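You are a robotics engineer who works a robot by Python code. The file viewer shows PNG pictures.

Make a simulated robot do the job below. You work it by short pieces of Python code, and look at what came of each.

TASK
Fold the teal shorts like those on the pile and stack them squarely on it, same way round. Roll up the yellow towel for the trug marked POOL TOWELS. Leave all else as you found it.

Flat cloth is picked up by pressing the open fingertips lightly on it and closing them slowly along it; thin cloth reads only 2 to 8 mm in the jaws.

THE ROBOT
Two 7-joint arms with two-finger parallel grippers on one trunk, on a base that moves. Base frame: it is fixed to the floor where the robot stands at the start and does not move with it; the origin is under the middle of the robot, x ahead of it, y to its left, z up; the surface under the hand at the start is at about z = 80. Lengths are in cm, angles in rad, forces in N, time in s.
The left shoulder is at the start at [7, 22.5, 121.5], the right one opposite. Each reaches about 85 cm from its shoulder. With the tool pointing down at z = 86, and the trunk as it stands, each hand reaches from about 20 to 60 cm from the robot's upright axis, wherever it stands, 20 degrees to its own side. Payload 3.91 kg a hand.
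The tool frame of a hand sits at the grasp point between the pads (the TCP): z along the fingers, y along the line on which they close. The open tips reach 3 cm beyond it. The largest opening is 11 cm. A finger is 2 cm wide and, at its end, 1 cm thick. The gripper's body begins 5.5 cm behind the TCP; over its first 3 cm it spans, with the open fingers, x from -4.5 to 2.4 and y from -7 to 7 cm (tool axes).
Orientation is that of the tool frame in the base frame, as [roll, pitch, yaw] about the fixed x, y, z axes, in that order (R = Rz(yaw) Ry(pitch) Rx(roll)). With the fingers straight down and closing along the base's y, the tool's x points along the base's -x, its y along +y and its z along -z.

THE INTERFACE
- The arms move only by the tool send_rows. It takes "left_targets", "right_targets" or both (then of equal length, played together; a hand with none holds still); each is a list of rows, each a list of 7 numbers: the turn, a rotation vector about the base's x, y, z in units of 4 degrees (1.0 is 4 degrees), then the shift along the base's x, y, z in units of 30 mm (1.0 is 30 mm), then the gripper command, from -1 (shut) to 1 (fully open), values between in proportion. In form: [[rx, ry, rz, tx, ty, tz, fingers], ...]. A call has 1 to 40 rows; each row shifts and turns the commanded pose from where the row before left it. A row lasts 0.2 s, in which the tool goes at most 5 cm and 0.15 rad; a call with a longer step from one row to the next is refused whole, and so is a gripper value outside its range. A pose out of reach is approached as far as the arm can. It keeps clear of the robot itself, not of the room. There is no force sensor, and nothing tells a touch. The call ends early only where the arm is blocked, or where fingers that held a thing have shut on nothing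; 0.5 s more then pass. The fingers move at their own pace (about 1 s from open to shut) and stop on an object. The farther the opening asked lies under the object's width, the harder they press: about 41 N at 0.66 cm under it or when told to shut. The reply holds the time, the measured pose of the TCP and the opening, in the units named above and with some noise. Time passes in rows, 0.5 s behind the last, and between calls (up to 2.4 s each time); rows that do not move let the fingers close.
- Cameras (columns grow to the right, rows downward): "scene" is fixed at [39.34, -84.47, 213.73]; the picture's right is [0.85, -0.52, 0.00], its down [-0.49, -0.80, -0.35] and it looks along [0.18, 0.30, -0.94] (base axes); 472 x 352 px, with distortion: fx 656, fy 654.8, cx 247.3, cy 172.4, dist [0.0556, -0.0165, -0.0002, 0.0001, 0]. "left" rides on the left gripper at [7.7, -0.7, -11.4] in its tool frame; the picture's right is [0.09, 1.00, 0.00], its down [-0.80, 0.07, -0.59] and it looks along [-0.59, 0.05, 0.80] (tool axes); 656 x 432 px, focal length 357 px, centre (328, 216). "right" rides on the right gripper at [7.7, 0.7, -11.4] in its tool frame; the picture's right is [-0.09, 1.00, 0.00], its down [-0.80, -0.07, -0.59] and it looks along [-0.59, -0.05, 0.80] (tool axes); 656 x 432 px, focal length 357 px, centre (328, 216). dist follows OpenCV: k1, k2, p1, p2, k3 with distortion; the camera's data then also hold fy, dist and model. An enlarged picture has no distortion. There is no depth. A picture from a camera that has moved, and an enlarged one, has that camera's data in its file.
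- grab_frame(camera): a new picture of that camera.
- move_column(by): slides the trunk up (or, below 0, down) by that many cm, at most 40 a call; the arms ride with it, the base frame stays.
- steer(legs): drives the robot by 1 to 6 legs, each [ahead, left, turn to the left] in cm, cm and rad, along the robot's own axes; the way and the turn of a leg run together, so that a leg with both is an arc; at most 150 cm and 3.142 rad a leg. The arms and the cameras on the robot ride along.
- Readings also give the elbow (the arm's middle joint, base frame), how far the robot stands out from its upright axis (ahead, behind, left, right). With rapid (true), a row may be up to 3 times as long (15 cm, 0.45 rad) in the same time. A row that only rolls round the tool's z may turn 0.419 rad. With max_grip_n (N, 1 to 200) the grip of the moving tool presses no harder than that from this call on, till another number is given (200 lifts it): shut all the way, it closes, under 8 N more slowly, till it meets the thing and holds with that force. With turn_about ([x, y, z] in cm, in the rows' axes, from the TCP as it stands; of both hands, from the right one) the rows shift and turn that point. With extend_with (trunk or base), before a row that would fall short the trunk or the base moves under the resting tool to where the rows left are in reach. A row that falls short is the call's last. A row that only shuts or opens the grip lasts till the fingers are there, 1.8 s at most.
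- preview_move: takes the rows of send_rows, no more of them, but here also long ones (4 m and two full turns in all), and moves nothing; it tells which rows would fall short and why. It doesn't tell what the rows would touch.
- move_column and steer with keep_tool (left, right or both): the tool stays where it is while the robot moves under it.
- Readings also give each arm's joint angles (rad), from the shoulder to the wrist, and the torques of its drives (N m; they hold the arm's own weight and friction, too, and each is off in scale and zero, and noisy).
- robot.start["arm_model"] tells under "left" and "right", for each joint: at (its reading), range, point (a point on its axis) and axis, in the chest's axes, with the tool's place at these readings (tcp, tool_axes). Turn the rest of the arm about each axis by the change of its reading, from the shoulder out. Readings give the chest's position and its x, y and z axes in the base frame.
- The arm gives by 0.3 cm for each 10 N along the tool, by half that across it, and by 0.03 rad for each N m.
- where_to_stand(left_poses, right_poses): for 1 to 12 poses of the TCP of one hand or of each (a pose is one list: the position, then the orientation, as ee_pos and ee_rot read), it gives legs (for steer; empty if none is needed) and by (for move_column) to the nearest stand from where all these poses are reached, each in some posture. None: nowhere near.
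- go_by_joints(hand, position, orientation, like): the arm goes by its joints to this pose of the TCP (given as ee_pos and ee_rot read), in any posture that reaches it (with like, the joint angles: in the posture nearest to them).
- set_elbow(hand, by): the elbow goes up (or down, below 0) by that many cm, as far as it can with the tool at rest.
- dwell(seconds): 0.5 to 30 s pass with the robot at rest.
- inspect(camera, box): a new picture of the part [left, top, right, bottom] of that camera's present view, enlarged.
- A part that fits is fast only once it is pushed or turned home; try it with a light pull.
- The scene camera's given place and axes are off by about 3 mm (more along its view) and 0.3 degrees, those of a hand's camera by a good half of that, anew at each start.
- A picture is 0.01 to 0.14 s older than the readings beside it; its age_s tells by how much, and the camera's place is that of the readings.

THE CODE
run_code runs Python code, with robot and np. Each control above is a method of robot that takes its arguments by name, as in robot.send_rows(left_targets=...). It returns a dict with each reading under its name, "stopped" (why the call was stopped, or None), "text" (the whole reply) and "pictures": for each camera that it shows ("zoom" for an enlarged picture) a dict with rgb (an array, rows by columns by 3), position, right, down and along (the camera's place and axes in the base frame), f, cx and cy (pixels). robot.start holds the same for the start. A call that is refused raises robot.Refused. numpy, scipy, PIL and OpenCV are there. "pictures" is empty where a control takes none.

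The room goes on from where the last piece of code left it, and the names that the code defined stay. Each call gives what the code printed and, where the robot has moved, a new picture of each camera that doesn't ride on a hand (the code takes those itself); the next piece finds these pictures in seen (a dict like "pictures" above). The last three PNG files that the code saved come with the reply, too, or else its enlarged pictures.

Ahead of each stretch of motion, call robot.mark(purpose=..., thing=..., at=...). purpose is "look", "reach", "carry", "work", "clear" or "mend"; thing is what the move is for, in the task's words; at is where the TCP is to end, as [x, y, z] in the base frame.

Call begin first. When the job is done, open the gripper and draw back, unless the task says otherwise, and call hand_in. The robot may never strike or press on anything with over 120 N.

Request:
begin()

```text
The code runs in /workdir/runs/start0.
t: 0.0
left_ee_pos: [51.69, 7.03, 97.16]
left_ee_rot: [3.142, -0.002, 3.142]
left_finger_gap: 11.0
left_joint angles: [1.866, 0.33, -1.92, 1.515, -1.333, 0.291, 2.744]
left_joint torques: [17.91, 1.74, 6.46, -2.49, -0.08, 0.04, -0.05]
left_elbow: [34.9, 30.4, 129.3]
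right_ee_pos: [40.65, -31.14, 101.97]
right_ee_rot: [3.14, 0.0, -3.142]
right_finger_gap: 11.0
right_joint angles: [-0.401, 2.274, 0.349, 2.129, -1.079, 0.45, 2.513]
right_joint torques: [11.35, 6.49, 6.05, -3.3, 0.05, -0.03, 0.01]
right_elbow: [16.5, -44.9, 139.1]
trunk travel left (down, up): [-71.0, 23.0]
robot x, y, heading: [0.22, -0.22, 0.001]
stands out: [56.0, 26.0, 38.0, 53.0]
chest position: [0.5, -0.14, 121.5]
chest axes: [[1.0, 0.0, -0.0041], [0.0, 1.0, 0.0011], [0.0041, -0.0011, 1.0]]
at 0 s; pictures: scene
```

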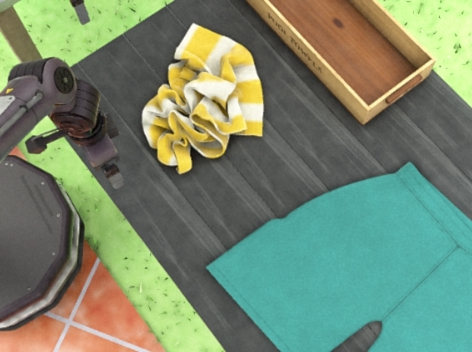

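```python
from PIL import Image
import json
print(robot.start.keys())
def sv(p,name,scale=1):
    im=Image.fromarray(p['rgb'])
    if scale!=1: im=im.resize((int(im.width*scale),int(im.height*scale)),Image.LANCZOS)
    im.save(name)
P={}
for c in ['left','right','scene']:
    r=robot.grab_frame(camera=c)
    p=r['pictures'][c]; P[c]=p
    print(c,{k:v for k,v in p.items() if k!='rgb'})
    sv(p,c+'.png',2 if c=='scene' else 1.5)
print(robot.start['arm_model'])
print(robot.start['text'])
```

```text
dict_keys(['stopped', 'text', 't', 'left_ee_pos', 'left_ee_rot', 'left_finger_gap', 'left_joint angles', 'left_joint torques', 'left_elbow', 'right_ee_pos', 'right_ee_rot', 'right_finger_gap', 'right_joint angles', 'right_joint torques', 'right_elbow', 'trunk travel left (down, up)', 'robot x, y, heading', 'stands out', 'chest position', 'chest axes', 'pictures', 'arm_model'])
left {'position': array([ 44.01,   6.34, 108.58]), 'right': array([-8.830e-02,  9.961e-01,  1.000e-04]), 'down': array([0.8017, 0.0709, 0.5935]), 'along': array([ 0.5912,  0.0526, -0.8049]), 'f': 356.8, 'cx': 328.0, 'cy': 216.0, 'age_s': 0.036}
right {'position': array([ 33.04, -30.44, 113.45]), 'right': array([0.0879, 0.9961, 0.002 ]), 'down': array([ 0.8015, -0.0718,  0.5938]), 'along': array([ 0.5917, -0.0506, -0.8046]), 'f': 356.8, 'cx': 328.0, 'cy': 216.0, 'age_s': 0.03}
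scene {'position': array([ 39.34, -84.47, 213.73]), 'right': array([ 0.8534, -0.5213,  0.    ]), 'down': array([-0.4883, -0.7993, -0.3504]), 'along': array([ 0.1827,  0.299 , -0.9366]), 'f': 656.0, 'cx': 247.3, 'cy': 172.4, 'fy': 654.8, 'dist': array([ 0.0556, -0.0165, -0.0002,  0.0001,  0.    ]), 'model': 'radial', 'age_s': 0.016}
{'left': {'at': [1.86646, 0.32899, -1.91916, 1.51495, -1.33343, 0.29095, 2.74331], 'range': [[-1.15192, 2.96706], [-0.40143, 2.56563], [-2.56563, 2.56563], [0.03491, 2.51327], [-1.46608, 1.46608], [-2.00713, 2.00713], [-3.00197, 3.00197]], 'point': [[6.5, 15.64, 0.03], [6.5, 22.64, 0.02], [14.64, 25.55, 2.53], [34.41, 30.56, 7.92], [48.73, 6.5, 2.25], [50.77, 7.31, -4.92], [50.81, 7.29, -10.42]], 'axis': [[0.0, -1.0, 0.0011], [-0.2953, 0.0011, 0.9554], [-0.9042, -0.3234, -0.2791], [0.1722, 0.322, -0.9309], [-0.881, -0.3725, -0.2918], [-0.3879, 0.9217, -0.0056], [-0.0069, 0.0031, 1.0]], 'slides': [False, False, False, False, False, False, False], 'tcp': [50.9, 7.25, -23.92], 'tool_axes': [[-1.0, -0.0001, -0.0069], [0.0, 1.0, -0.0031], [0.0069, -0.0031, -1.0]]}, 'right': {'at': [-0.40195, 2.27434, 0.34976, 2.13, -1.07826, 0.44995, 2.51397], 'range': [[-1.15192, 2.96706], [-0.40143, 2.56563], [-2.56563, 2.56563], [0.03491, 2.51327], [-1.46608, 1.46608], [-2.00713, 2.00713], [-3.00197, 3.00197]], 'point': [[6.5, -15.36, 0.06], [6.5, -22.36, 0.07], [8.76, -29.22, 5.45], [15.96, -44.78, 17.74], [36.99, -28.96, 6.61], [39.68, -30.88, -0.12], [39.72, -30.89, -5.62]], 'axis': [[0.0, -1.0, 0.0011], [-0.9219, 0.0004, 0.3874], [0.2507, -0.7618, 0.5973], [-0.0384, 0.6087, 0.7925], [0.7257, -0.5282, 0.4409], [0.5872, 0.8094, 0.0034], [0.0074, -0.0012, -1.0]], 'slides': [False, False, False, False, False, False, False], 'tcp': [39.82, -30.91, -19.12], 'tool_axes':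 [[-1.0, 0.0, -0.0074], [0.0, 1.0, -0.0012], [0.0074, -0.0012, -1.0]]}}
t: 0.0
left_ee_pos: [51.69, 7.03, 97.16]
left_ee_rot: [3.142, -0.002, 3.142]
left_finger_gap: 11.0
left_joint angles: [1.866, 0.33, -1.92, 1.515, -1.333, 0.291, 2.744]
left_joint torques: [17.91, 1.74, 6.46, -2.49, -0.08, 0.04, -0.05]
left_elbow: [34.9, 30.4, 129.3]
right_ee_pos: [40.65, -31.14, 101.97]
right_ee_rot: [3.14, 0.0, -3.142]
right_finger_gap: 11.0
right_joint angles: [-0.401, 2.274, 0.349, 2.129, -1.079, 0.45, 2.513]
right_joint torques: [11.35, 6.49, 6.05, -3.3, 0.05, -0.03, 0.01]
right_elbow: [16.5, -44.9, 139.1]
trunk travel left (down, up): [-71.0, 23.0]
robot x, y, heading: [0.22, -0.22, 0.001]
stands out: [56.0, 26.0, 38.0, 53.0]
chest position: [0.5, -0.14, 121.5]
chest axes: [[1.0, 0.0, -0.0041], [0.0, 1.0, 0.0011], [0.0041, -0.0011, 1.0]]
at 0 s; pictures: left.png, right.png, scene.png
```

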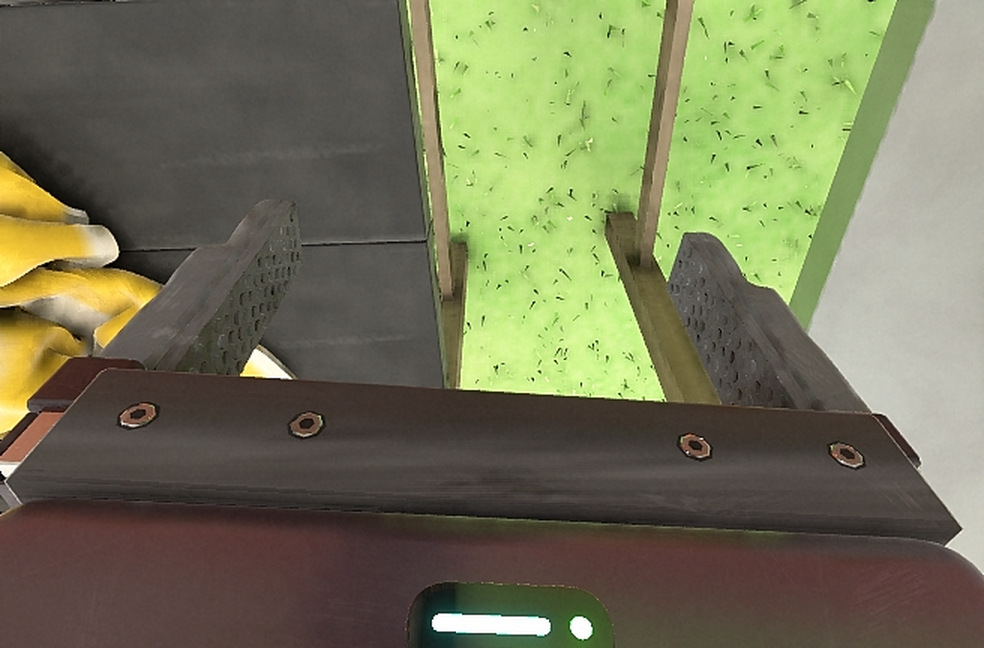

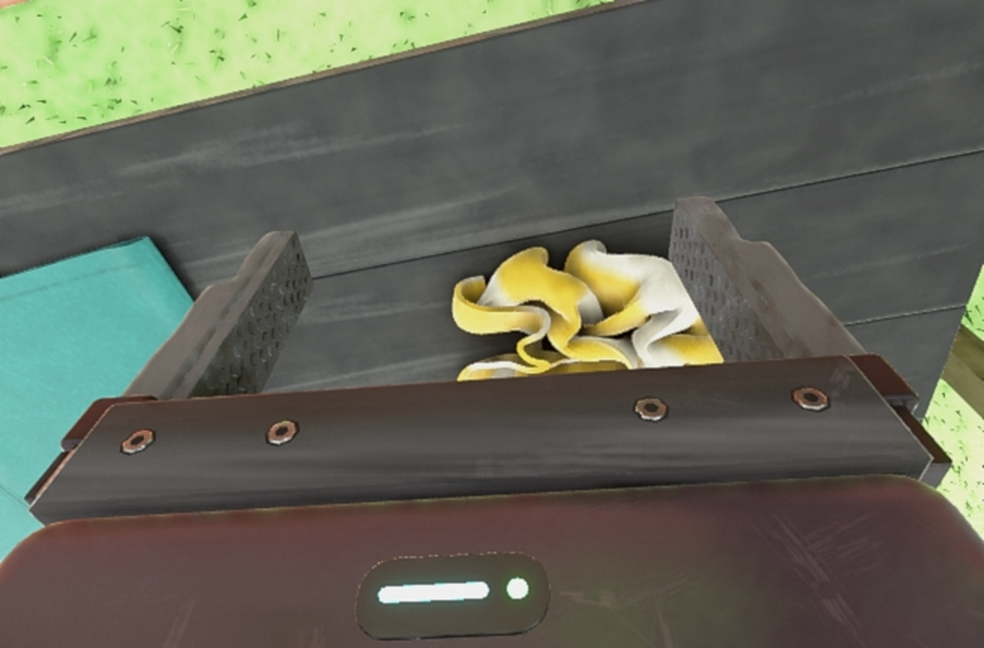

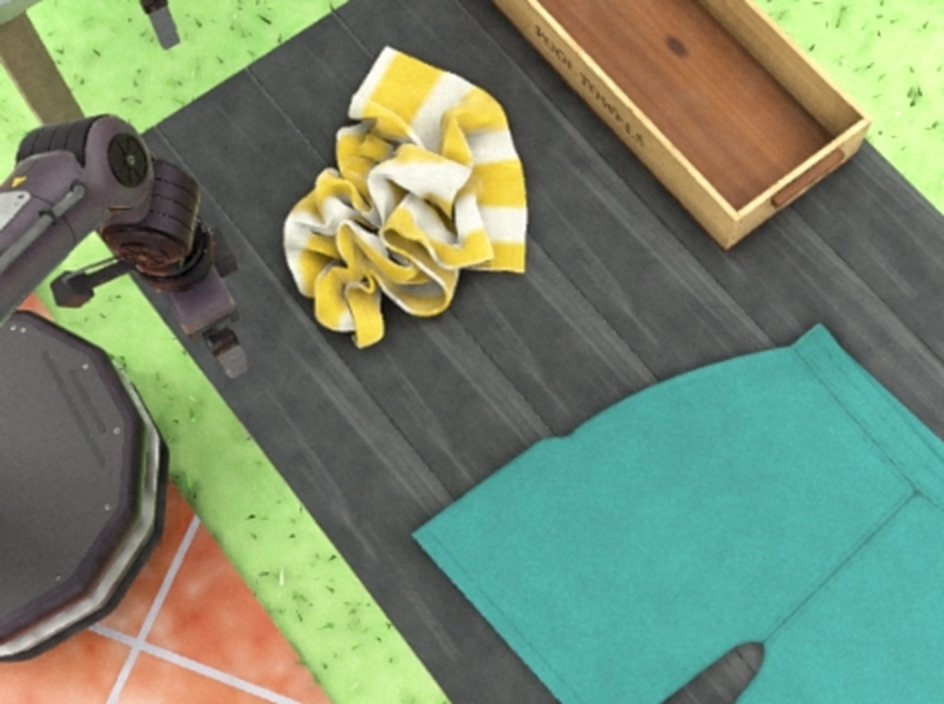

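```python
import cv2
from scipy.spatial.transform import Rotation as Rot
def proj(p,X):
    X=np.asarray(X,float); d=X-p['position']
    x=d@p['right']; y=d@p['down']; z=d@p['along']
    z=np.where(np.abs(z)<1e-6,1e-6,z)
    a=x/z;b=y/z
    if 'dist' in p:
        k1,k2,p1,p2,k3=p['dist']; r2=a*a+b*b
        s=1+k1*r2+k2*r2*r2+k3*r2**3
        a,b=a*s+2*p1*a*b+p2*(r2+2*a*a), b*s+p1*(r2+2*b*b)+2*p2*a*b
        bad=r2>1.2
    else: bad=np.zeros_like(z,bool)
    u=p['cx']+p['f']*a; v=p['cy']+p.get('fy',p['f'])*b
    bad=bad|(z<=0)
    return np.stack([np.where(bad,-1e4,u),np.where(bad,-1e4,v)],-1)
def ray(p,u,v):
    a=(u-p['cx'])/p['f']; b=(v-p['cy'])/p.get('fy',p['f'])
    if 'dist' in p:
        K=np.eye(3); a,b=cv2.undistortPoints(np.array([[[a,b]]],float),K,np.array(p['dist'],float))[0,0]
    d=a*p['right']+b*p['down']+p['along']; return d/np.linalg.norm(d)
def bp(p,u,v,z=80):
    d=ray(p,u,v); t=(z-p['position'][2])/d[2]; return p['position']+t*d
def ortho(p,xr,yr,z=80,s=8,grid=10,name=None):
    # image: up=+x, left=+y
    xs=np.arange(xr[1],xr[0],-1/s); ys=np.arange(yr[1],yr[0],-1/s)
    X,Y=np.meshgrid(xs,ys,indexing='ij')
    uv=proj(p,np.stack([X,Y,np.full_like(X,z)],-1)).astype(np.float32)
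    im=cv2.remap(p['rgb'],uv[...,0],uv[...,1],cv2.INTER_CUBIC)
    im=np.ascontiguousarray(im)
    if grid:
        ov=im.copy()
        for x in np.arange(np.ceil(xr[0]/grid)*grid,xr[1]+1e-6,grid):
            r=int(round((xr[1]-x)*s)); cv2.line(ov,(0,r),(im.shape[1],r),(255,0,0),1); cv2.putText(im,'%g'%x,(2,r-2),0,0.45,(255,255,255),1);cv2.putText(ov,'%g'%x,(2,r-2),0,0.45,(255,255,255),1)
        for y in np.arange(np.ceil(yr[0]/grid)*grid,yr[1]+1e-6,grid):
            c=int(round((yr[1]-y)*s)); cv2.line(ov,(c,0),(c,im.shape[0]),(255,0,0),1); cv2.putText(im,'%g'%y,(c+2,12),0,0.45,(255,255,255),1);cv2.putText(ov,'%g'%y,(c+2,12),0,0.45,(255,255,255),1)
        im=cv2.addWeighted(im,0.65,ov,0.35,0)
    if name: Image.fromarray(im).save(name)
    return im
ortho(P['scene'],(20,130),(-110,30),name='o.png',s=7)
r=robot.inspect(camera='scene',box=[120,0,300,180]); sv(r['pictures']['zoom'],'z1.png')
print({k:(v if k!='rgb' else v.shape) for k,v in r['pictures']['zoom'].items()})
r=robot.inspect(camera='scene',box=[230,0,472,180]); sv(r['pictures']['zoom'],'z2.png')
```

```text
{'position': array([ 39.34, -84.47, 213.73]), 'right': array([ 0.8534, -0.5213,  0.    ]), 'down': array([-0.4883, -0.7993, -0.3504]), 'along': array([ 0.1827,  0.299 , -0.9366]), 'f': 1281.0, 'cx': 308.5, 'cy': 335.8, 'age_s': 0.016, 'rgb': (351, 472, 3)}
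at 0 s; pictures: o.png, z1.png, z2.png
```

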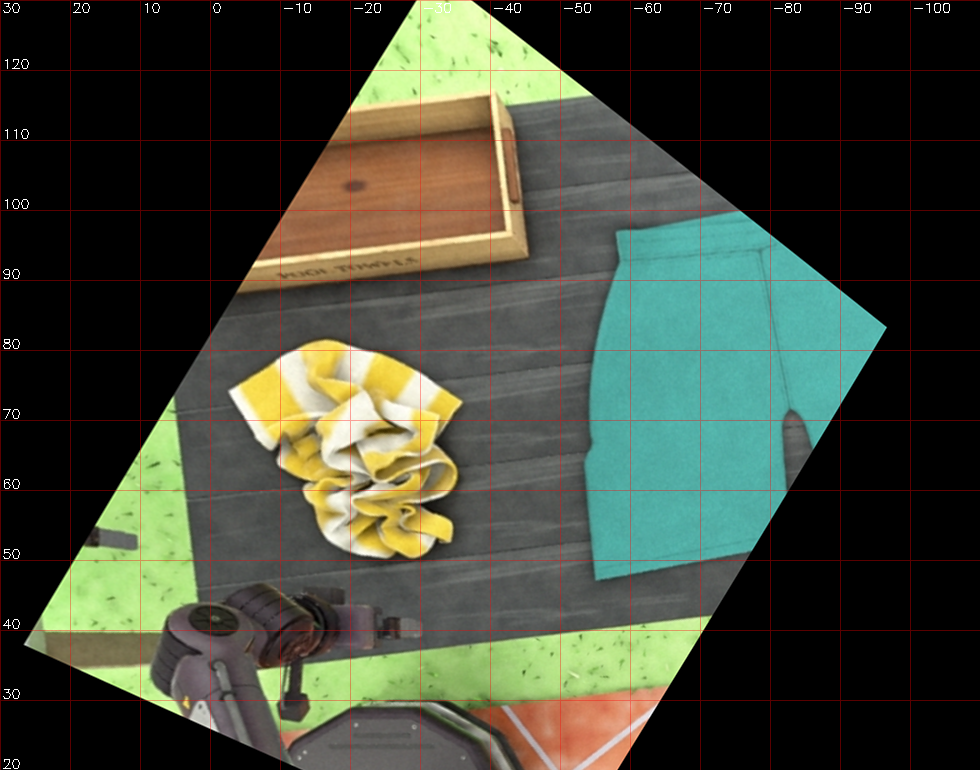

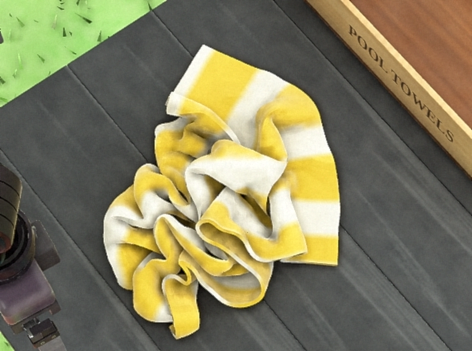

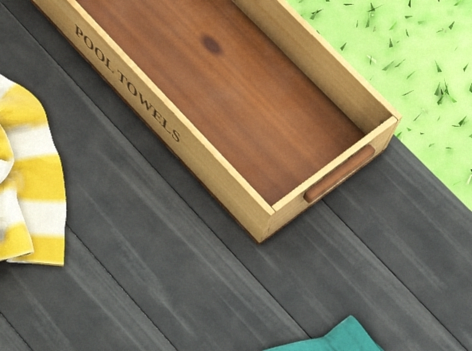

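```python
S=dict(robot.start)
def upd(r):
    for k,v in r.items():
        if k not in('pictures',): S[k]=v
    return r
def pose(h): return np.array(S[h+'_ee_pos'],float), Rot.from_euler('xyz',S[h+'_ee_rot'])
DOWN=Rot.from_euler('xyz',[np.pi,0,np.pi])
def ori(yaw=0,tilt=0,tiltdir=None):
    # fingers down, camera side behind; yaw (deg) about z; then lean the fingertips by tilt (deg) toward heading tiltdir (deg)
    R=Rot.from_euler('z',yaw,degrees=True)*DOWN
    if tilt:
        td=np.radians(yaw if tiltdir is None else tiltdir)
        ax=np.array([np.sin(td),-np.cos(td),0])
        R=Rot.from_rotvec(ax*np.radians(tilt))*R
    return R
def g_of(gap): return float(np.clip(gap/11*2-1,-1,1))
G={'left':1.0,'right':1.0}
def torows(p0,R0,seq):
    rows=[];p=np.array(p0,float);R=R0
    for (q,Q,g) in seq:
        rv=(Q*R.inv()).as_rotvec()
        rows.append([*(np.degrees(rv)/4),*((np.array(q)-p)/3),float(g)])
        p=np.array(q,float);R=Q
    return [[float(x) for x in r] for r in rows]
def ease(t): return t*t*(3-2*t)*0.5+t*0.5
def line(p0,R0,g0,p1,R1,g1,n):
    p0=np.array(p0,float);p1=np.array(p1,float); rv=(R1*R0.inv()).as_rotvec(); out=[]
    for i in range(1,n+1):
        t=ease(i/n); out.append((p0+(p1-p0)*t,Rot.from_rotvec(rv*t)*R0,g0+(g1-g0)*t))
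    return out
def nsteps(p0,R0,p1,R1,v=3.5,w=0.11):
    return max(1,int(np.ceil(max(np.linalg.norm(np.array(p1)-p0)/v,(R1*R0.inv()).magnitude()/w))))
p0,R0=pose('right')
p1=[42,-52,132];R1=ori(-55,22)
print(R1.as_matrix().round(2))
seq=line(p0,R0,1,p1,R1,1,nsteps(p0,R0,p1,R1))
rows=torows(p0,R0,seq)
print(robot.preview_move(right_targets=rows)['text'])
ortho(P['scene'],(-20,100),(-110,60),z=0,name='o.png',s=5)
```

```text
[[-0.53  0.82  0.21]
 [ 0.76  0.57 -0.31]
 [-0.37  0.   -0.93]]
right hand would fall short: row 11 (row 11: joint 2, 5 at its end (1 is at the shoulder); short by 2.0 cm and 0.052 rad; another posture of the arm reaches the last pose; with extend_with the robot looks for a place from which the rows are in reach)
at 0 s; pictures: scene, o.png
```

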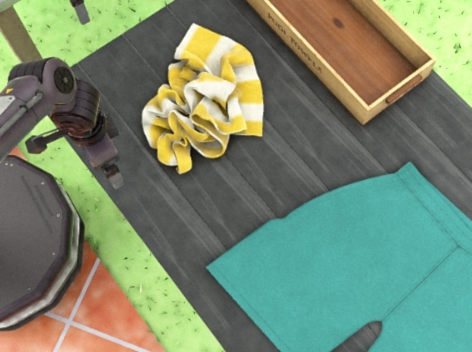

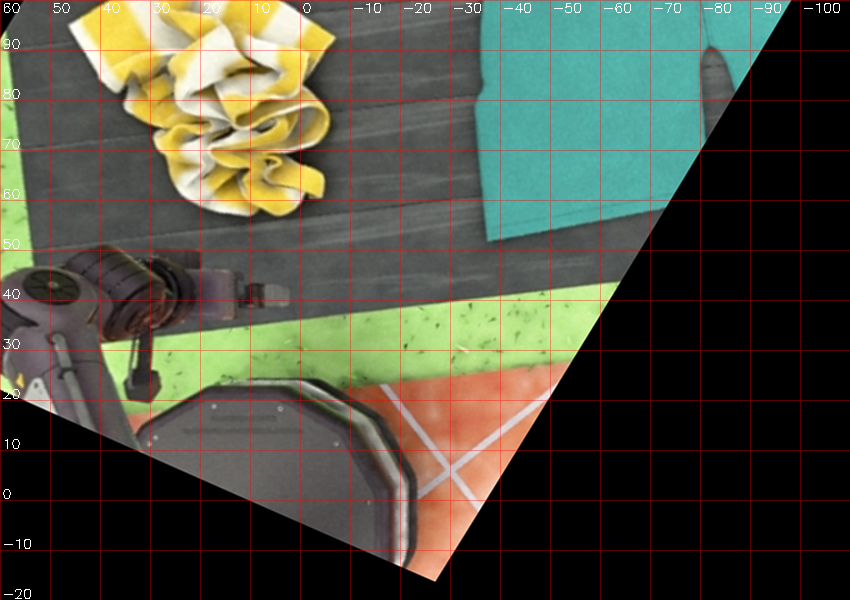

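```python
from scipy.optimize import least_squares
AM=robot.start['arm_model']
def fk_chest(h,q):
    m=AM[h]; T=np.eye(4); pts=[]
    for i in range(7):
        a=np.array(m['axis'][i]);a=a/np.linalg.norm(a);c=np.array(m['point'][i])
        pts.append(T[:3,:3]@c+T[:3,3])
        R=Rot.from_rotvec(a*(q[i]-m['at'][i])).as_matrix()
        Ti=np.eye(4);Ti[:3,:3]=R;Ti[:3,3]=c-R@c
        T=T@Ti
    return T[:3,:3]@np.array(m['tcp'])+T[:3,3], T[:3,:3]@np.array(m['tool_axes']).T, np.array(pts)
def chest():
    return np.array(S['chest position'],float), np.array(S['chest axes'],float).T
def fk(h,q,ch=None):
    c,A=ch or chest(); p,R,pts=fk_chest(h,q); return c+A@p, A@R, c+pts@A.T
def mkchest(x,y,th,z): return np.array([x,y,z],float), Rot.from_euler('z',th).as_matrix()
def ik(h,p,R,ch=None,q0=None,tries=1,margin=0.03):
    rng=np.array(AM[h]['range']); lo=rng[:,0]+margin;hi=rng[:,1]-margin
    if q0 is None: q0=np.array(S[h+'_joint angles'])
    Rm=R.as_matrix(); best=None; rs=np.random.RandomState(0)
    for t in range(tries):
        qs=np.clip(q0,lo+1e-3,hi-1e-3) if t==0 else rs.uniform(lo,hi)
        def f(q):
            pp,RR,_=fk(h,q,ch)
            return np.r_[pp-p,20*Rot.from_matrix(RR@Rm.T).as_rotvec(),0.05*(q-qs)]
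        s=least_squares(f,qs,bounds=(lo,hi),max_nfev=60)
        e=np.linalg.norm(s.fun[:6])
        if best is None or e<best[0]: best=(e,s.x)
        if e<0.1: break
    return best
for h in('left','right'):
    p,R,pts=fk(h,S[h+'_joint angles']); print(p.round(1),S[h+'_ee_pos']); 
    p,R,pts=fk_chest(h,np.zeros(7)); print('zero',p.round(1),R.round(2),pts.round(1))
for p1,R1 in [([48,-55,130],ori(-50,25)),([45,-60,128],ori(-55,28)),([48,-58,132],ori(-45,30))]:
    seq=line(p0,R0,1,p1,R1,1,nsteps(p0,R0,p1,R1))
    print(robot.preview_move(right_targets=torows(p0,R0,seq))['text'])
```

```text
[51.3  7.2 97.3] [51.69, 7.03, 97.16]
zero [  6.8  22.6 -85. ] [[-1. -0.  0.]
 [-0.  1. -0.]
 [-0. -0. -1.]] [[  6.5  15.6   0. ]
 [  6.5  22.6   0. ]
 [  6.5  22.6  -9. ]
 [  8.6  22.6 -30. ]
 [  6.7  22.6 -58.5]
 [  6.8  22.6 -66. ]
 [  6.8  22.6 -71.5]]
[ 40.3 -31.1 102.2] [40.65, -31.14, 101.97]
zero [  6.9 -22.5 -84.9] [[-1.  0.  0.]
 [ 0.  1. -0.]
 [-0. -0. -1.]] [[  6.5 -15.4   0.1]
 [  6.5 -22.4   0.1]
 [  6.5 -22.4  -8.9]
 [  8.6 -22.4 -29.9]
 [  6.7 -22.4 -58.4]
 [  6.8 -22.4 -65.9]
 [  6.8 -22.4 -71.4]]
every row is in reach
every row is in reach
every row is in reach
at 0 s; pictures: scene
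```

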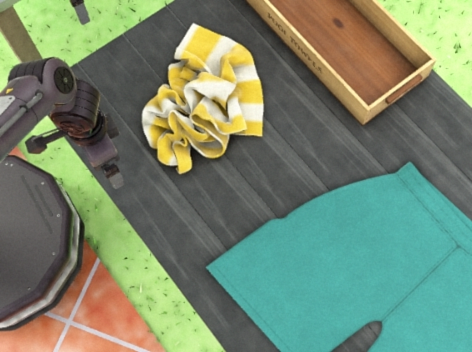

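```python
def shot(c,name=None,scale=1.5):
    r=upd(robot.grab_frame(camera=c)); p=r['pictures'][c]
    if name:
        q=p['rgb'] if c=='scene' else p['rgb'][::-1,::-1]
        im=Image.fromarray(np.ascontiguousarray(q)); im.resize((int(im.width*scale),int(im.height*scale)),Image.LANCZOS).save(name)
    return p
def brief():
    print('t',S['t'],'stopped',S.get('stopped'))
    for h in('left','right'): print(h,S[h+'_ee_pos'],S[h+'_ee_rot'],'gap',S[h+'_finger_gap'],'q',S[h+'_joint angles'],'elb',S[h+'_elbow'])
    print('base',S['robot x, y, heading'],'chest',S['chest position'],'out',S['stands out'])
p1,R1=[45,-60,128],ori(-55,28)
robot.mark(purpose='look',thing='the pile of shorts',at=p1)
seq=line(p0,R0,1,p1,R1,1,nsteps(p0,R0,p1,R1))
r=upd(robot.send_rows(right_targets=torows(p0,R0,seq)));brief()
L1=shot('right','r.png')
ortho(L1,(0,150),(-220,-40),name='o.png',s=5)
```

```text
t 3.7 stopped None
left [51.7, 7.05, 97.16] [3.142, -0.002, 3.142] gap 11.0 q [1.866, 0.33, -1.92, 1.513, -1.333, 0.291, 2.74] elb [34.9, 30.4, 129.3]
right [44.89, -59.9, 128.1] [-3.142, 0.49, 2.178] gap 11.0 q [-0.044, 2.429, 0.035, 1.354, -1.36, 0.471, 2.524] elb [10.0, -42.0, 144.2]
base [0.22, -0.22, 0.001] chest [0.46, -0.19, 121.49] out [56.0, 26.0, 38.0, 65.0]
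at 4 s; pictures: scene, r.png, o.png
```

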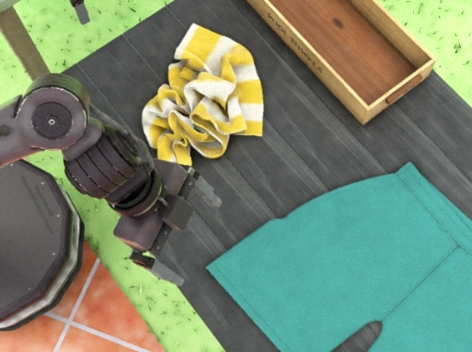

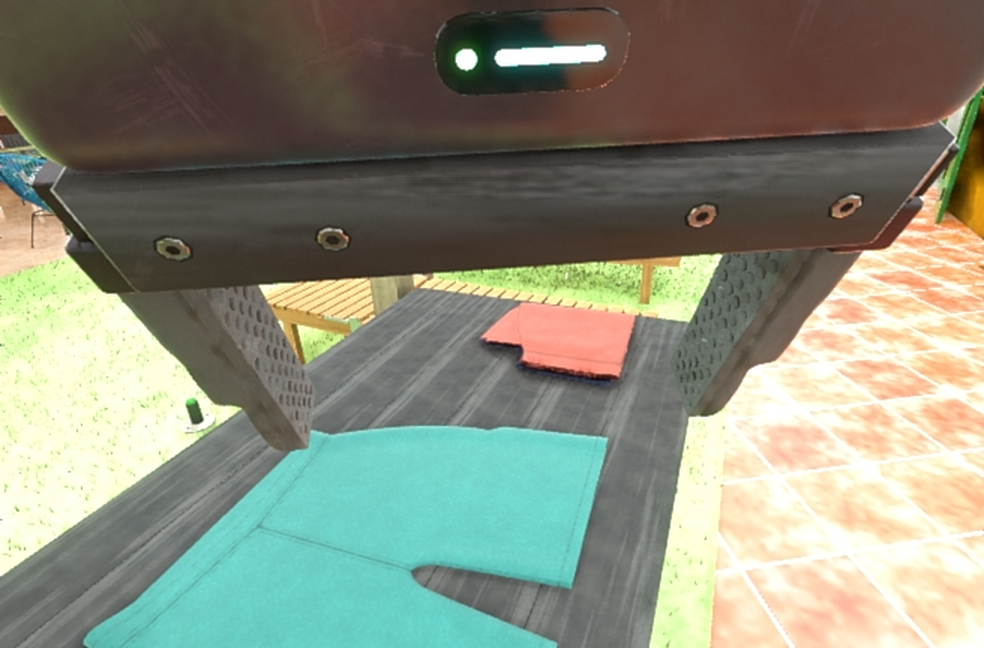

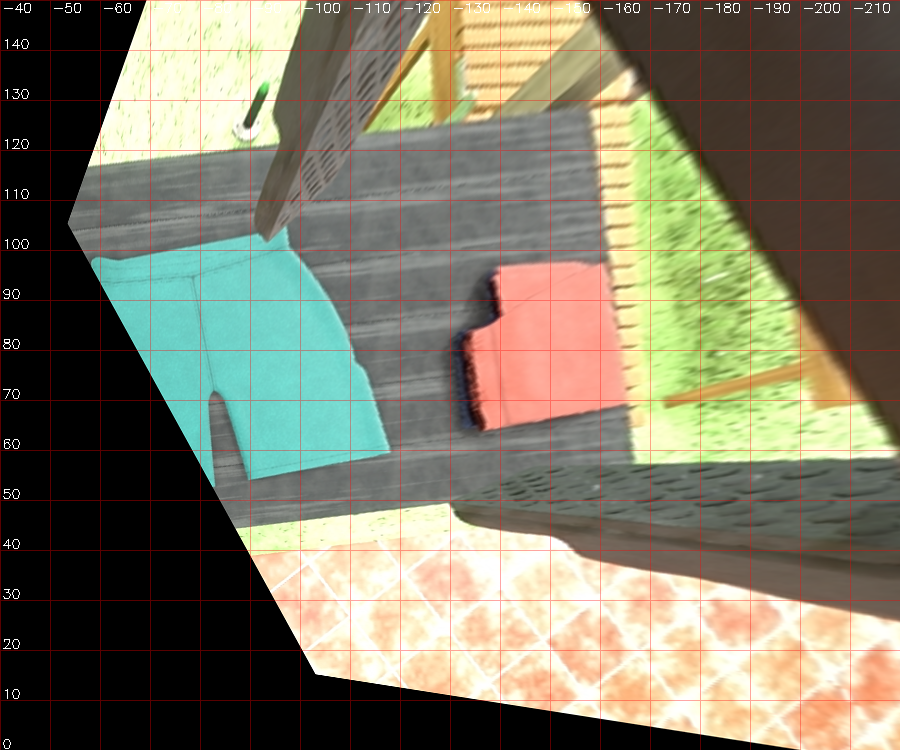

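```python
def zoom(c,box,name=None,flipbox=False,scale=1.5):
    if flipbox: # box given in the 1.5x upright picture
        l,t,r_,b=[v/1.5 for v in box]; box=[656-r_,432-b,656-l,432-t]
    r=robot.inspect(camera=c,box=[int(round(v)) for v in box]); p=r['pictures']['zoom']
    if name:
        q=p['rgb'] if c=='scene' else p['rgb'][::-1,::-1]
        im=Image.fromarray(np.ascontiguousarray(q)); im.resize((int(im.width*scale),int(im.height*scale)),Image.LANCZOS).save(name)
    return p
Z1=zoom('right',[460,275,660,405],'z1.png',True)
ortho(Z1,(55,105),(-170,-120),z=83,name='o.png',s=16,grid=5)
Z2=zoom('right',[470,320,570,390],'z2.png',True)
```

```text
at 4 s; pictures: z1.png, o.png, z2.png
```

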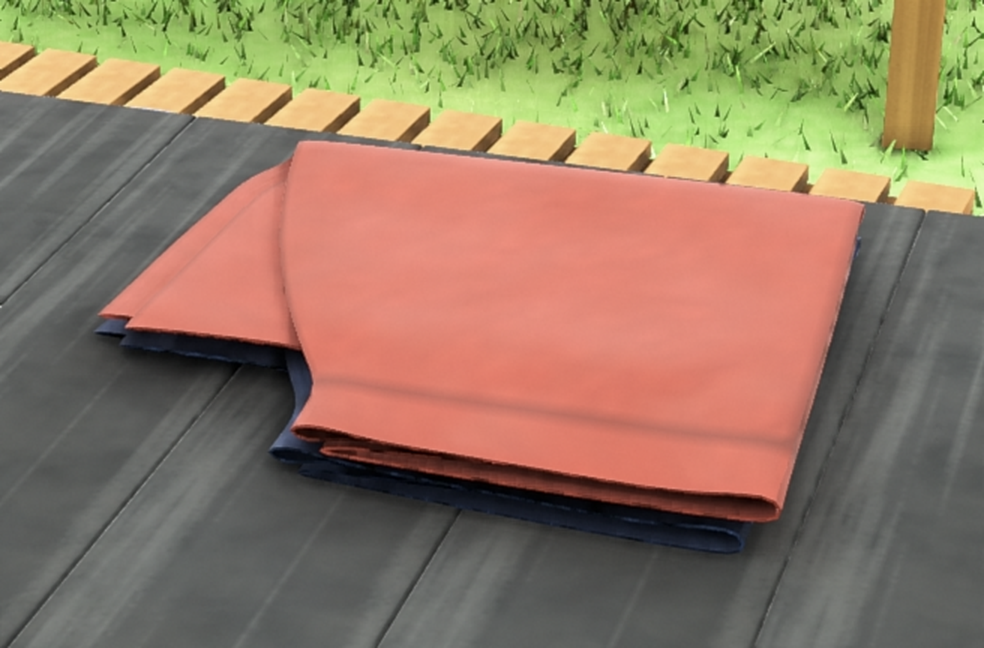

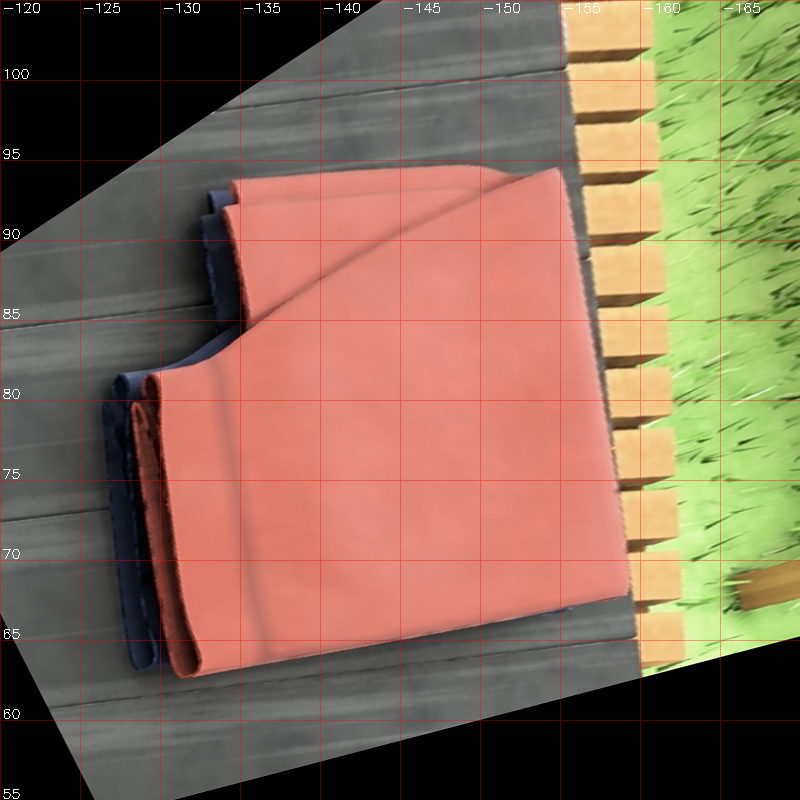

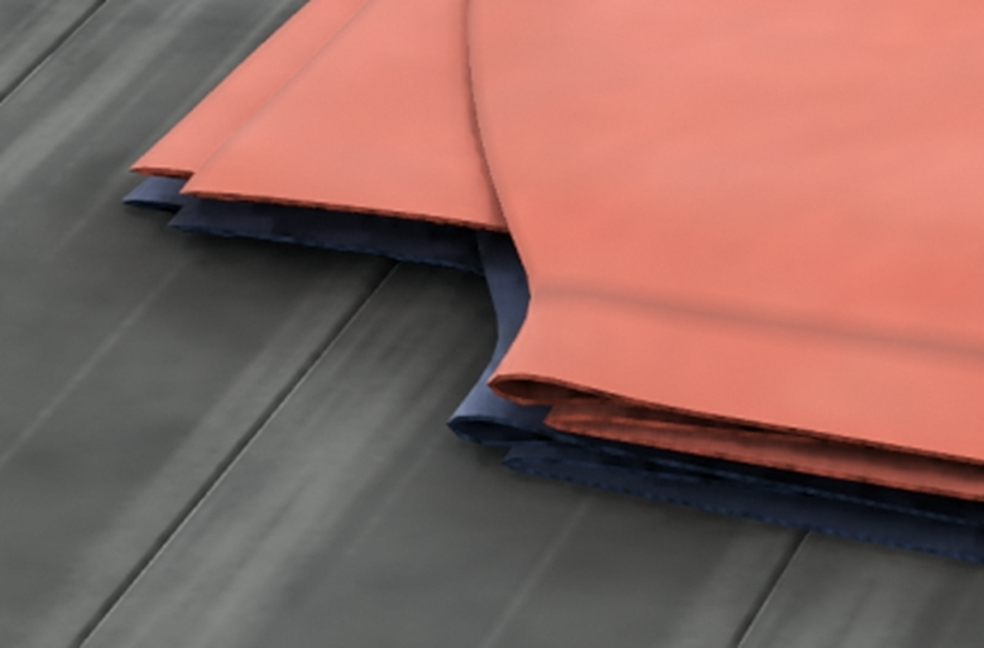

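```python
SC=shot('scene')
Za=zoom('scene',[190,150,472,352]); Zb=zoom('right',[200,400,660,648],flipbox=True)
Zc=zoom('right',[60,420,400,648],flipbox=True)
a=ortho(Za,(38,110),(-122,-48),s=10,grid=5)
b=ortho(Zb,(38,110),(-122,-48),s=10,grid=5)
Image.fromarray(np.hstack([a,b])).save('o.png')
def teal(im):
    im=im.astype(float); return (im[...,1]-im[...,0]>35)&(im[...,2]-im[...,0]>25)
for z in (78,79,79.5,80,80.5,81,82):
    a=ortho(Za,(50,75),(-90,-76),z=z,s=10,grid=0); b=ortho(Zb,(50,75),(-90,-76),z=z,s=10,grid=0)
    va=(a.sum(-1)>0)&(b.sum(-1)>0)
    print(z,(teal(a)^teal(b))[va].mean().round(4))
```

```text
78 0.1526
79 0.0727
79.5 0.036
80 0.0206
80.5 0.052
81 0.0875
82 0.1543
at 4 s; pictures: o.png
```

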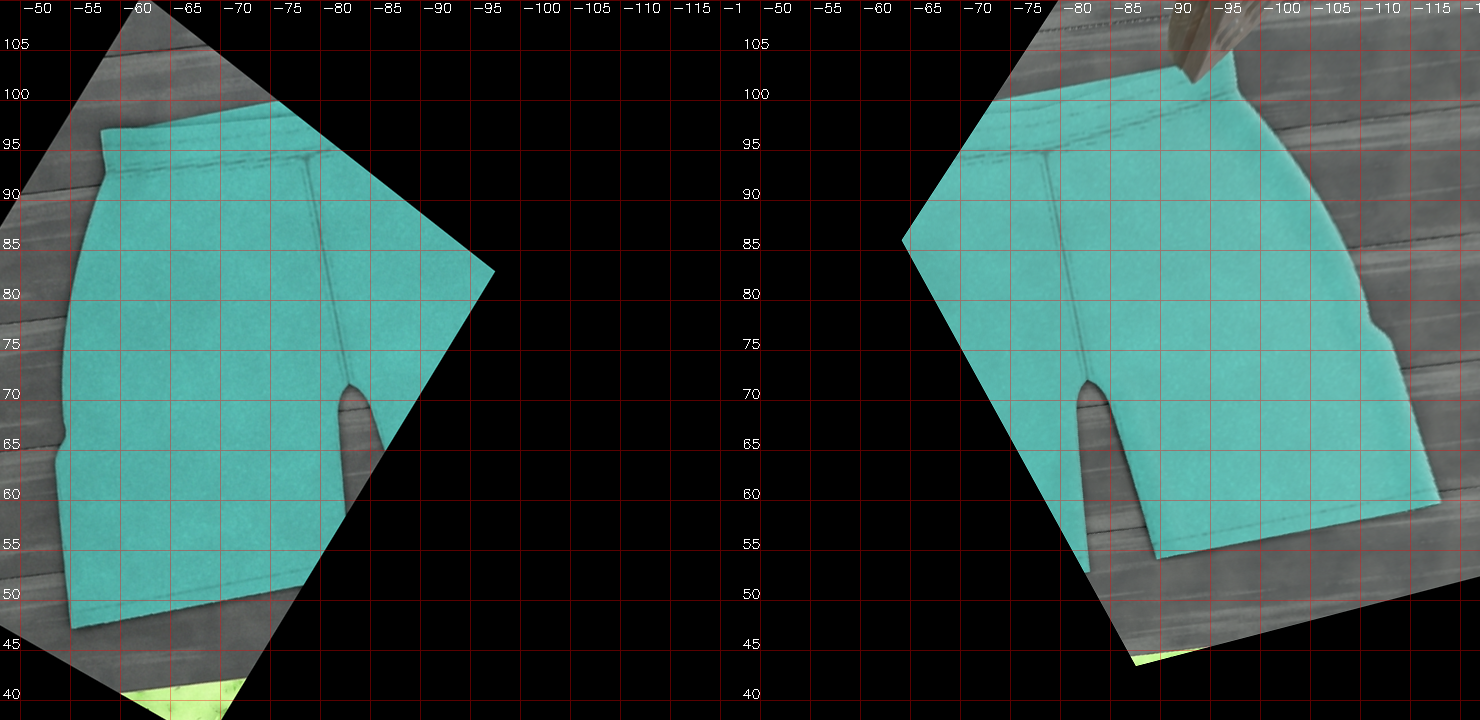

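```python
C0=np.array([71.7,-82.8]); TH=10.8
U=np.array([np.cos(np.radians(TH)),np.sin(np.radians(TH))]); V=np.array([-U[1],U[0]])
def uv(u,v,z=83.0): return np.r_[C0+u*U+v*V,z]
TN=np.array([np.cos(np.radians(6.7)),np.sin(np.radians(6.7))]); TE=np.array([42.2,-71.5])
def edge_dist(x,y): return float((TE-np.array([x,y]))@TN)
def tipTCP(tip,R): return np.array(tip,float)-3*R.as_matrix()[:,2]
import time
def reach(h,tip,R,ch,tries=3):
    e,q=ik(h,tipTCP(tip,R),R,ch,q0=np.array(AM[h]['at']) if h=='left' else np.array([1.866,0.33,-1.92,1.515,-1.333,0.291,2.0]),tries=tries)
    return e,q
t=time.time()
res=[]
for hd in (-30,-15,0,10,25,40):
  for vb in (-15,0,15):
    far,near=('left','right') if hd<10 else ('right','left')
    # axis 22 cm from the table edge
    p=uv(-48,vb)[:2]; p=p+TN*(edge_dist(*p)-22)
    ch=mkchest(p[0],p[1],np.radians(hd),116)
    es=[]
    for h,tip,tl in [(far,uv(28,-18,80),35),(far,uv(28,18,81),35),(near,uv(-16.5,-29,80),0),(near,uv(-16.5,29,81),0)]:
        es.append(reach(h,tip,ori(TH,tl),ch,2)[0])
    print(hd,vb,far,p.round(1),np.round(es,1))
print(time.time()-t)
```

```text
-30 -15 left [  24.2 -106.9] [ 0.   0.   0.  22.9]
-30 0 left [ 22.5 -92. ] [ 0.  0.  0. 14.]
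-30 15 left [ 20.7 -77.2] [0.4 0.  0.  9.6]
-15 -15 left [  24.2 -106.9] [ 0.   0.   0.  21.9]
-15 0 left [ 22.5 -92. ] [ 0.   0.   0.  12.2]
-15 15 left [ 20.7 -77.2] [6.7 0.  0.  5.4]
0 -15 left [  24.2 -106.9] [ 0.   0.   0.  18.8]
0 0 left [ 22.5 -92. ] [3.  0.  0.  9.7]
0 15 left [ 20.7 -77.2] [10.7  0.   0.   2.5]
10 -15 right [  24.2 -106.9] [ 0.  16.5  3.4  0. ]
10 0 right [ 22.5 -92. ] [0.  7.1 6.1 0. ]
10 15 right [ 20.7 -77.2] [ 0.   0.  15.4  0.8]
25 -15 right [  24.2 -106.9] [ 0.  10.   2.3  0. ]
25 0 right [ 22.5 -92. ] [ 0.   1.5 11.1  0. ]
25 15 right [ 20.7 -77.2] [ 0.   0.  19.4  0. ]
40 -15 right [  24.2 -106.9] [0.  4.9 7.  0. ]
40 0 right [ 22.5 -92. ] [ 0.   0.  12.8  0. ]
40 15 right [ 20.7 -77.2] [ 0.   0.  21.7  0. ]
3.919943332672119
at 4 s; pictures: none, as the robot has not moved
```

```python
def prev(h,way,quiet=False):
    p,R=pose(h); seq=[];pp,RR=p,R
    for (q,Q,n) in way:
        q=np.array(q,float); rv=(Q*RR.inv()).as_rotvec()
        for i in range(1,n+1): seq.append((pp+(q-pp)*i/n,Rot.from_rotvec(rv*i/n)*RR,1))
        pp,RR=q,Q
    t=robot.preview_move(**{h+'_targets':torows(p,R,seq)})['text']
    if not quiet: print(t)
    return t
for z in (66,76,86):
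    prev('left',[([35,5,z],ori(-90),5),([0,5,z],ori(-90),35)])
print(robot.where_to_stand(left_poses=[[*uv(28,-18,83),*ori(TH).as_euler('xyz')]],right_poses=[[*uv(-16,-29,83),*ori(TH).as_euler('xyz')]])['text'])
print(robot.where_to_stand(left_poses=[[*uv(28,17,83),*ori(TH).as_euler('xyz')]],right_poses=[[*uv(28,0,83),*ori(TH).as_euler('xyz')]])['text'])
```

```text
left hand would fall short: row 39, 40 (row 39: the arm would meet the robot's body; short by 0.9 cm and 0.0 rad; no clear posture reaches the last pose from here; it does with the base -7.1 cm ahead and 7.1 to the left; with extend_with the robot looks for a place from which the rows are in reach)
left hand would fall short: row 25, 27, 28, 29, 30, 31, 32, 33, 34, 35, 36, 37, 38, 39, 40 (row 25: the arm would meet the robot's body; short by 0.9 cm and 0.0 rad; no clear posture reaches the last pose from here; it does with the base -10.0 cm ahead and 0.0 to the left; with extend_with the robot looks for a place from which the rows are in reach)
left hand would fall short: row 22, 23, 24, 25, 26, 27, 28, 29, 30, 31, 32, 33, 34, 35, 36, 37, 38, 39, 40 (row 22: the arm would meet the robot's body; short by 0.8 cm and 0.0 rad; no clear posture reaches the last pose from here; it does with the base -7.1 cm ahead and 7.1 to the left and the trunk moved by 15.0; with extend_with the robot looks for a place from which the rows are in reach)
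legs: [[45.0, -97.5, 0.0], [0.0, 0.0, -0.262]]
by: 0.0
legs: [[45.0, -67.5, 0.0]]
by: 0.0
at 4 s; pictures: scene
```

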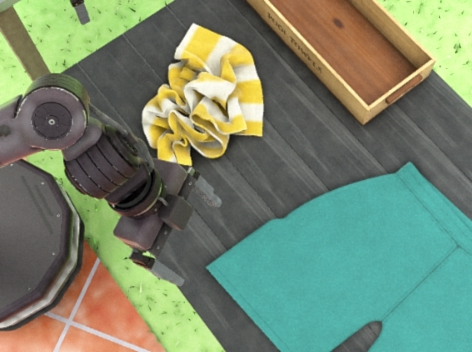

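```python
def stand(vb,d,hd,z=119):
    p=uv(-48,vb)[:2]; p=p+TN*(edge_dist(*p)-d); return p,mkchest(p[0],p[1],np.radians(hd),z)
for d in (14,10):
 for hd in (-15,-5,5,15,25):
  for vb in (-8,0,8):
    far,near=('left','right') if hd<10 else ('right','left')
    p,ch=stand(vb,d,hd)
    es=[]
    for h,tip,tl in [(far,uv(28,-17,80),25),(far,uv(28,17,81),25),(near,uv(-16.5,-28,80),0),(near,uv(-16.5,0,100),0),(near,uv(-16.5,28,81),0)]:
        es.append(reach(h,tip,ori(TH,tl),ch,2)[0])
    print(d,hd,vb,far,p.round(1),np.round(es,1))
print('fold2 waist')
for d in (14,10,6):
  for z in (119,112):
    p,ch=stand(9,d,TH,z)
    for yl,yr in((90,-90),(-90,90)):
        a=reach('left',uv(28,17,80),ori(TH+yl),ch,4);b=reach('right',uv(28,2,80),ori(TH+yr),ch,4)
        print(d,z,yl,round(a[0],1),round(b[0],1),a[1].round(2),b[1].round(2))
```

```text
14 -15 -8 left [ 31.3 -99. ] [ 0.   0.   0.   0.2 13.8]
14 -15 0 left [ 30.4 -91.1] [0.  0.  0.  4.3 8.6]
14 -15 8 left [ 29.5 -83.2] [0.  0.  0.  3.2 8. ]
14 -5 -8 left [ 31.3 -99. ] [ 0.   0.   0.   6.3 12.6]
14 -5 0 left [ 30.4 -91.1] [0.1 0.  0.  6.4 7.2]
14 -5 8 left [ 29.5 -83.2] [3.8 0.  0.  5.1 5.9]
14 5 -8 left [ 31.3 -99. ] [ 0.1  0.   0.   8.3 10.9]
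14 5 0 left [ 30.4 -91.1] [1.5 0.  0.  8.4 7.7]
14 5 8 left [ 29.5 -83.2] [5.7 0.  0.  2.3 5.1]
14 15 -8 right [ 31.3 -99. ] [0.  7.2 4.5 1.6 0. ]
14 15 0 right [ 30.4 -91.1] [0.  2.4 6.8 8.6 0. ]
14 15 8 right [ 29.5 -83.2] [0.  0.  9.8 9.2 0. ]
14 25 -8 right [ 31.3 -99. ] [0.  3.  5.1 4.7 0. ]
14 25 0 right [ 30.4 -91.1] [0.  0.  6.4 6.6 0. ]
14 25 8 right [ 29.5 -83.2] [ 0.   0.  11.5  7.2  0. ]
10 -15 -8 left [ 35.3 -98.6] [ 0.   0.   0.   0.  12.7]
10 -15 0 left [ 34.4 -90.6] [0.  0.  0.  6.3 7.4]
10 -15 8 left [ 33.4 -82.7] [0.  0.  0.  5.1 8. ]
10 -5 -8 left [ 35.3 -98.6] [ 0.   0.   0.   8.2 11.8]
10 -5 0 left [ 34.4 -90.6] [0.  0.  0.  8.4 6.4]
10 -5 8 left [ 33.4 -82.7] [0.  0.  0.  7.1 6.5]
10 5 -8 left [ 35.3 -98.6] [ 0.   0.   0.  10.2 10.4]
10 5 0 left [ 34.4 -90.6] [ 0.   0.   0.  10.5  8.1]
10 5 8 left [ 33.4 -82.7] [3.8 0.  0.  8.9 6.4]
10 15 -8 right [ 35.3 -98.6] [0.  5.5 6.  8.2 0. ]
10 15 0 right [ 34.4 -90.6] [ 0.   0.6  7.  10.6  0.2]
10 15 8 right [ 33.4 -82.7] [ 0.   0.   9.  11.2  1. ]
10 25 -8 right [ 35.3 -98.6] [0.  1.3 5.4 6.5 0. ]
10 25 0 right [ 34.4 -90.6] [0.  0.  5.2 8.6 0. ]
10 25 8 right [ 33.4 -82.7] [ 0.   0.  10.4  9.1  0. ]
fold2 waist
14 119 90 0.5 0.8 [ 1.23 -0.21 -0.07  0.12 -0.   -1.35  1.8 ] [ 1.23 -0.23 -0.08  0.12 -0.   -1.34  1.82]
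14 119 -90 0.5 0.7 [ 1.23 -0.21 -0.07  0.12 -0.01 -1.35 -1.34] [ 1.23 -0.23 -0.08  0.12 -0.   -1.34 -1.32]
14 112 90 0.0 0.0 [ 1.35 -0.16 -0.09  0.12 -0.49 -1.46  2.24] [ 1.33 -0.2  -0.08  0.14 -0.35 -1.48  2.13]
14 112 -90 0.0 2.4 [ 1.34 -0.16 -0.09  0.14 -0.49 -1.47 -0.9 ] [ 1.62 -0.22 -2.54  0.35 -1.02  0.88  0.87]
10 119 90 0.0 0.0 [ 1.29 -0.12 -0.38  0.06 -1.   -1.17  2.76] [ 1.28 -0.16 -0.34  0.06 -0.91 -1.21  2.69]
10 119 -90 0.0 0.0 [ 1.17 -0.09 -0.24  0.28 -0.98 -1.35 -0.42] [ 1.12 -0.14 -0.19  0.34 -0.85 -1.41 -0.52]
10 112 90 0.0 0.0 [ 1.4  -0.11 -0.32  0.06 -1.24 -1.25  2.96] [ 1.4  -0.15 -0.27  0.06 -1.16 -1.3   2.91]
10 112 -90 0.0 0.2 [ 1.7  -0.17 -2.54  0.54 -1.05  0.89  0.89] [ 1.64 -0.24 -2.54  0.4  -1.12  0.91  0.84]
6 119 90 0.0 0.0 [ 0.94 -0.11 -0.02  0.64 -1.3  -1.62  2.97] [ 0.97 -0.14 -0.09  0.6  -1.24 -1.57  2.97]
6 119 -90 0.0 0.0 [ 1.73 -0.04 -2.54  0.92 -0.79  0.67  1.16] [ 1.65 -0.09 -2.39  0.78 -0.98  0.61  1.03]
6 112 90 2.6 0.0 [ 1.38 -0.11 -0.15  0.06 -1.31 -1.44  2.97] [ 0.77 -0.24 -0.06  1.08 -0.39 -1.91  2.16]
6 112 -90 0.0 0.0 [ 1.91 -0.02 -2.54  1.04 -0.81  0.75  1.19] [ 1.81 -0.05 -2.37  0.9  -1.03  0.68  1.04]
at 4 s; pictures: none, as the robot has not moved
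```

```python
def ikm(h,p,R,ch,q0,wm=0.6):
    # IK that also stays away from the joint limits
    rng=np.array(AM[h]['range']); lo=rng[:,0]+0.01;hi=rng[:,1]-0.01; Rm=R.as_matrix()
    def f(q):
        pp,RR,_=fk(h,q,ch); m=np.minimum(q-lo,hi-q)
        return np.r_[5*(pp-p),100*Rot.from_matrix(RR@Rm.T).as_rotvec(),0.1*(q-q0),wm*np.maximum(0,0.4-m)]
    s=least_squares(f,np.clip(q0,lo+1e-3,hi-1e-3),bounds=(lo,hi),max_nfev=40)
    q=s.x; return np.linalg.norm(s.fun[:6])/5,q,np.minimum(q-lo,hi-q).min()
QN=np.array([1.2,0.6,-1.2,1.5,-1.1,-0.2,2.2])
def track(h,path,q0=QN):
    q=np.array(q0);E=[];M=[];Q=[]
    for tip,R,ch in path:
        e,q,m=ikm(h,tipTCP(tip,R),R,ch,q);E.append(e);M.append(m);Q.append(q)
    return np.array(E),np.array(M),np.array(Q)
out=[]
for d in (15,18,21):
 for hd in (-20,-8,4):
  for vb in (-10,-3):
   for z in (121,):
    p,c1=stand(vb,d,hd,z); p2=p+24*V; c2=mkchest(p2[0],p2[1],np.radians(hd),z)
    Rl=ori(TH,30);Rr=ori(TH,0)
    eL,mL,qL=track('left',[(uv(28,-17,80),Rl,c1),(uv(28,-12,91),Rl,c1),(uv(28,17,81),Rl,c2)])
    eR,mR,qR=track('right',[(uv(-16.5,-28,80),Rr,c1),(uv(-16.5,-12,98),Rr,c1),(uv(-16.5,28,81),Rr,c2)])
    print(d,hd,vb,z,eL.round(1),mL.round(2),eR.round(1),mR.round(2))
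```

```text
15 -20 -10 121 [0. 0. 0.] [0.43 0.15 0.47] [0.  1.9 5.5] [0.23 0.   0.  ]
15 -20 -3 121 [0. 0. 0.] [0.42 0.14 0.43] [0.  0.8 1.9] [0.24 0.   0.  ]
15 -8 -10 121 [0. 0. 0.] [0.49 0.2  0.48] [0.  4.3 2.8] [0.17 0.   0.  ]
15 -8 -3 121 [0. 0. 0.] [0.47 0.18 0.45] [0.  3.1 2.2] [0.27 0.   0.  ]
15 4 -10 121 [0. 0. 0.] [0.31 0.3  0.56] [0.  6.6 3.6] [0.09 0.   0.  ]
15 4 -3 121 [0. 0. 0.] [0.02 0.29 0.43] [0.  5.2 4.1] [0.22 0.   0.  ]
18 -20 -10 121 [0. 0. 0.] [0.48 0.26 0.54] [0.  0.4 5.7] [0.23 0.   0.  ]
18 -20 -3 121 [0. 0. 0.] [0.48 0.17 0.45] [0.  0.  2.1] [0.22 0.   0.  ]
18 -8 -10 121 [0. 0. 0.] [0.54 0.25 0.51] [0.  2.8 2.7] [0.23 0.   0.  ]
18 -8 -3 121 [0. 0. 0.] [0.34 0.34 0.58] [0.  1.7 0.9] [0.25 0.   0.  ]
18 4 -10 121 [0. 0. 0.] [0.19 0.39 0.5 ] [0.  5.1 2.4] [0.15 0.   0.  ]
18 4 -3 121 [1.9 0.  0. ] [0.   0.21 0.33] [0.  3.8 3. ] [0.28 0.   0.  ]
21 -20 -10 121 [0. 0. 0.] [0.52 0.25 0.53] [0.  0.  6.1] [0.23 0.   0.  ]
21 -20 -3 121 [0. 0. 0.] [0.54 0.23 0.49] [0.  0.  2.4] [0.25 0.06 0.  ]
21 -8 -10 121 [0. 0. 0.] [0.34 0.31 0.55] [0.  1.4 2.8] [0.26 0.   0.  ]
21 -8 -3 121 [0.1 0.  0. ] [0.08 0.42 0.49] [0.  0.3 0. ] [0.27 0.   0.  ]
21 4 -10 121 [1.7 0.  0. ] [0.08 0.25 0.36] [0.  3.7 1.1] [0.21 0.   0.  ]
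21 4 -3 121 [4. 0. 0.] [0.02 0.1  0.09] [0.  2.4 1.7] [0.27 0.   0.  ]
at 4 s; pictures: none, as the robot has not moved
```

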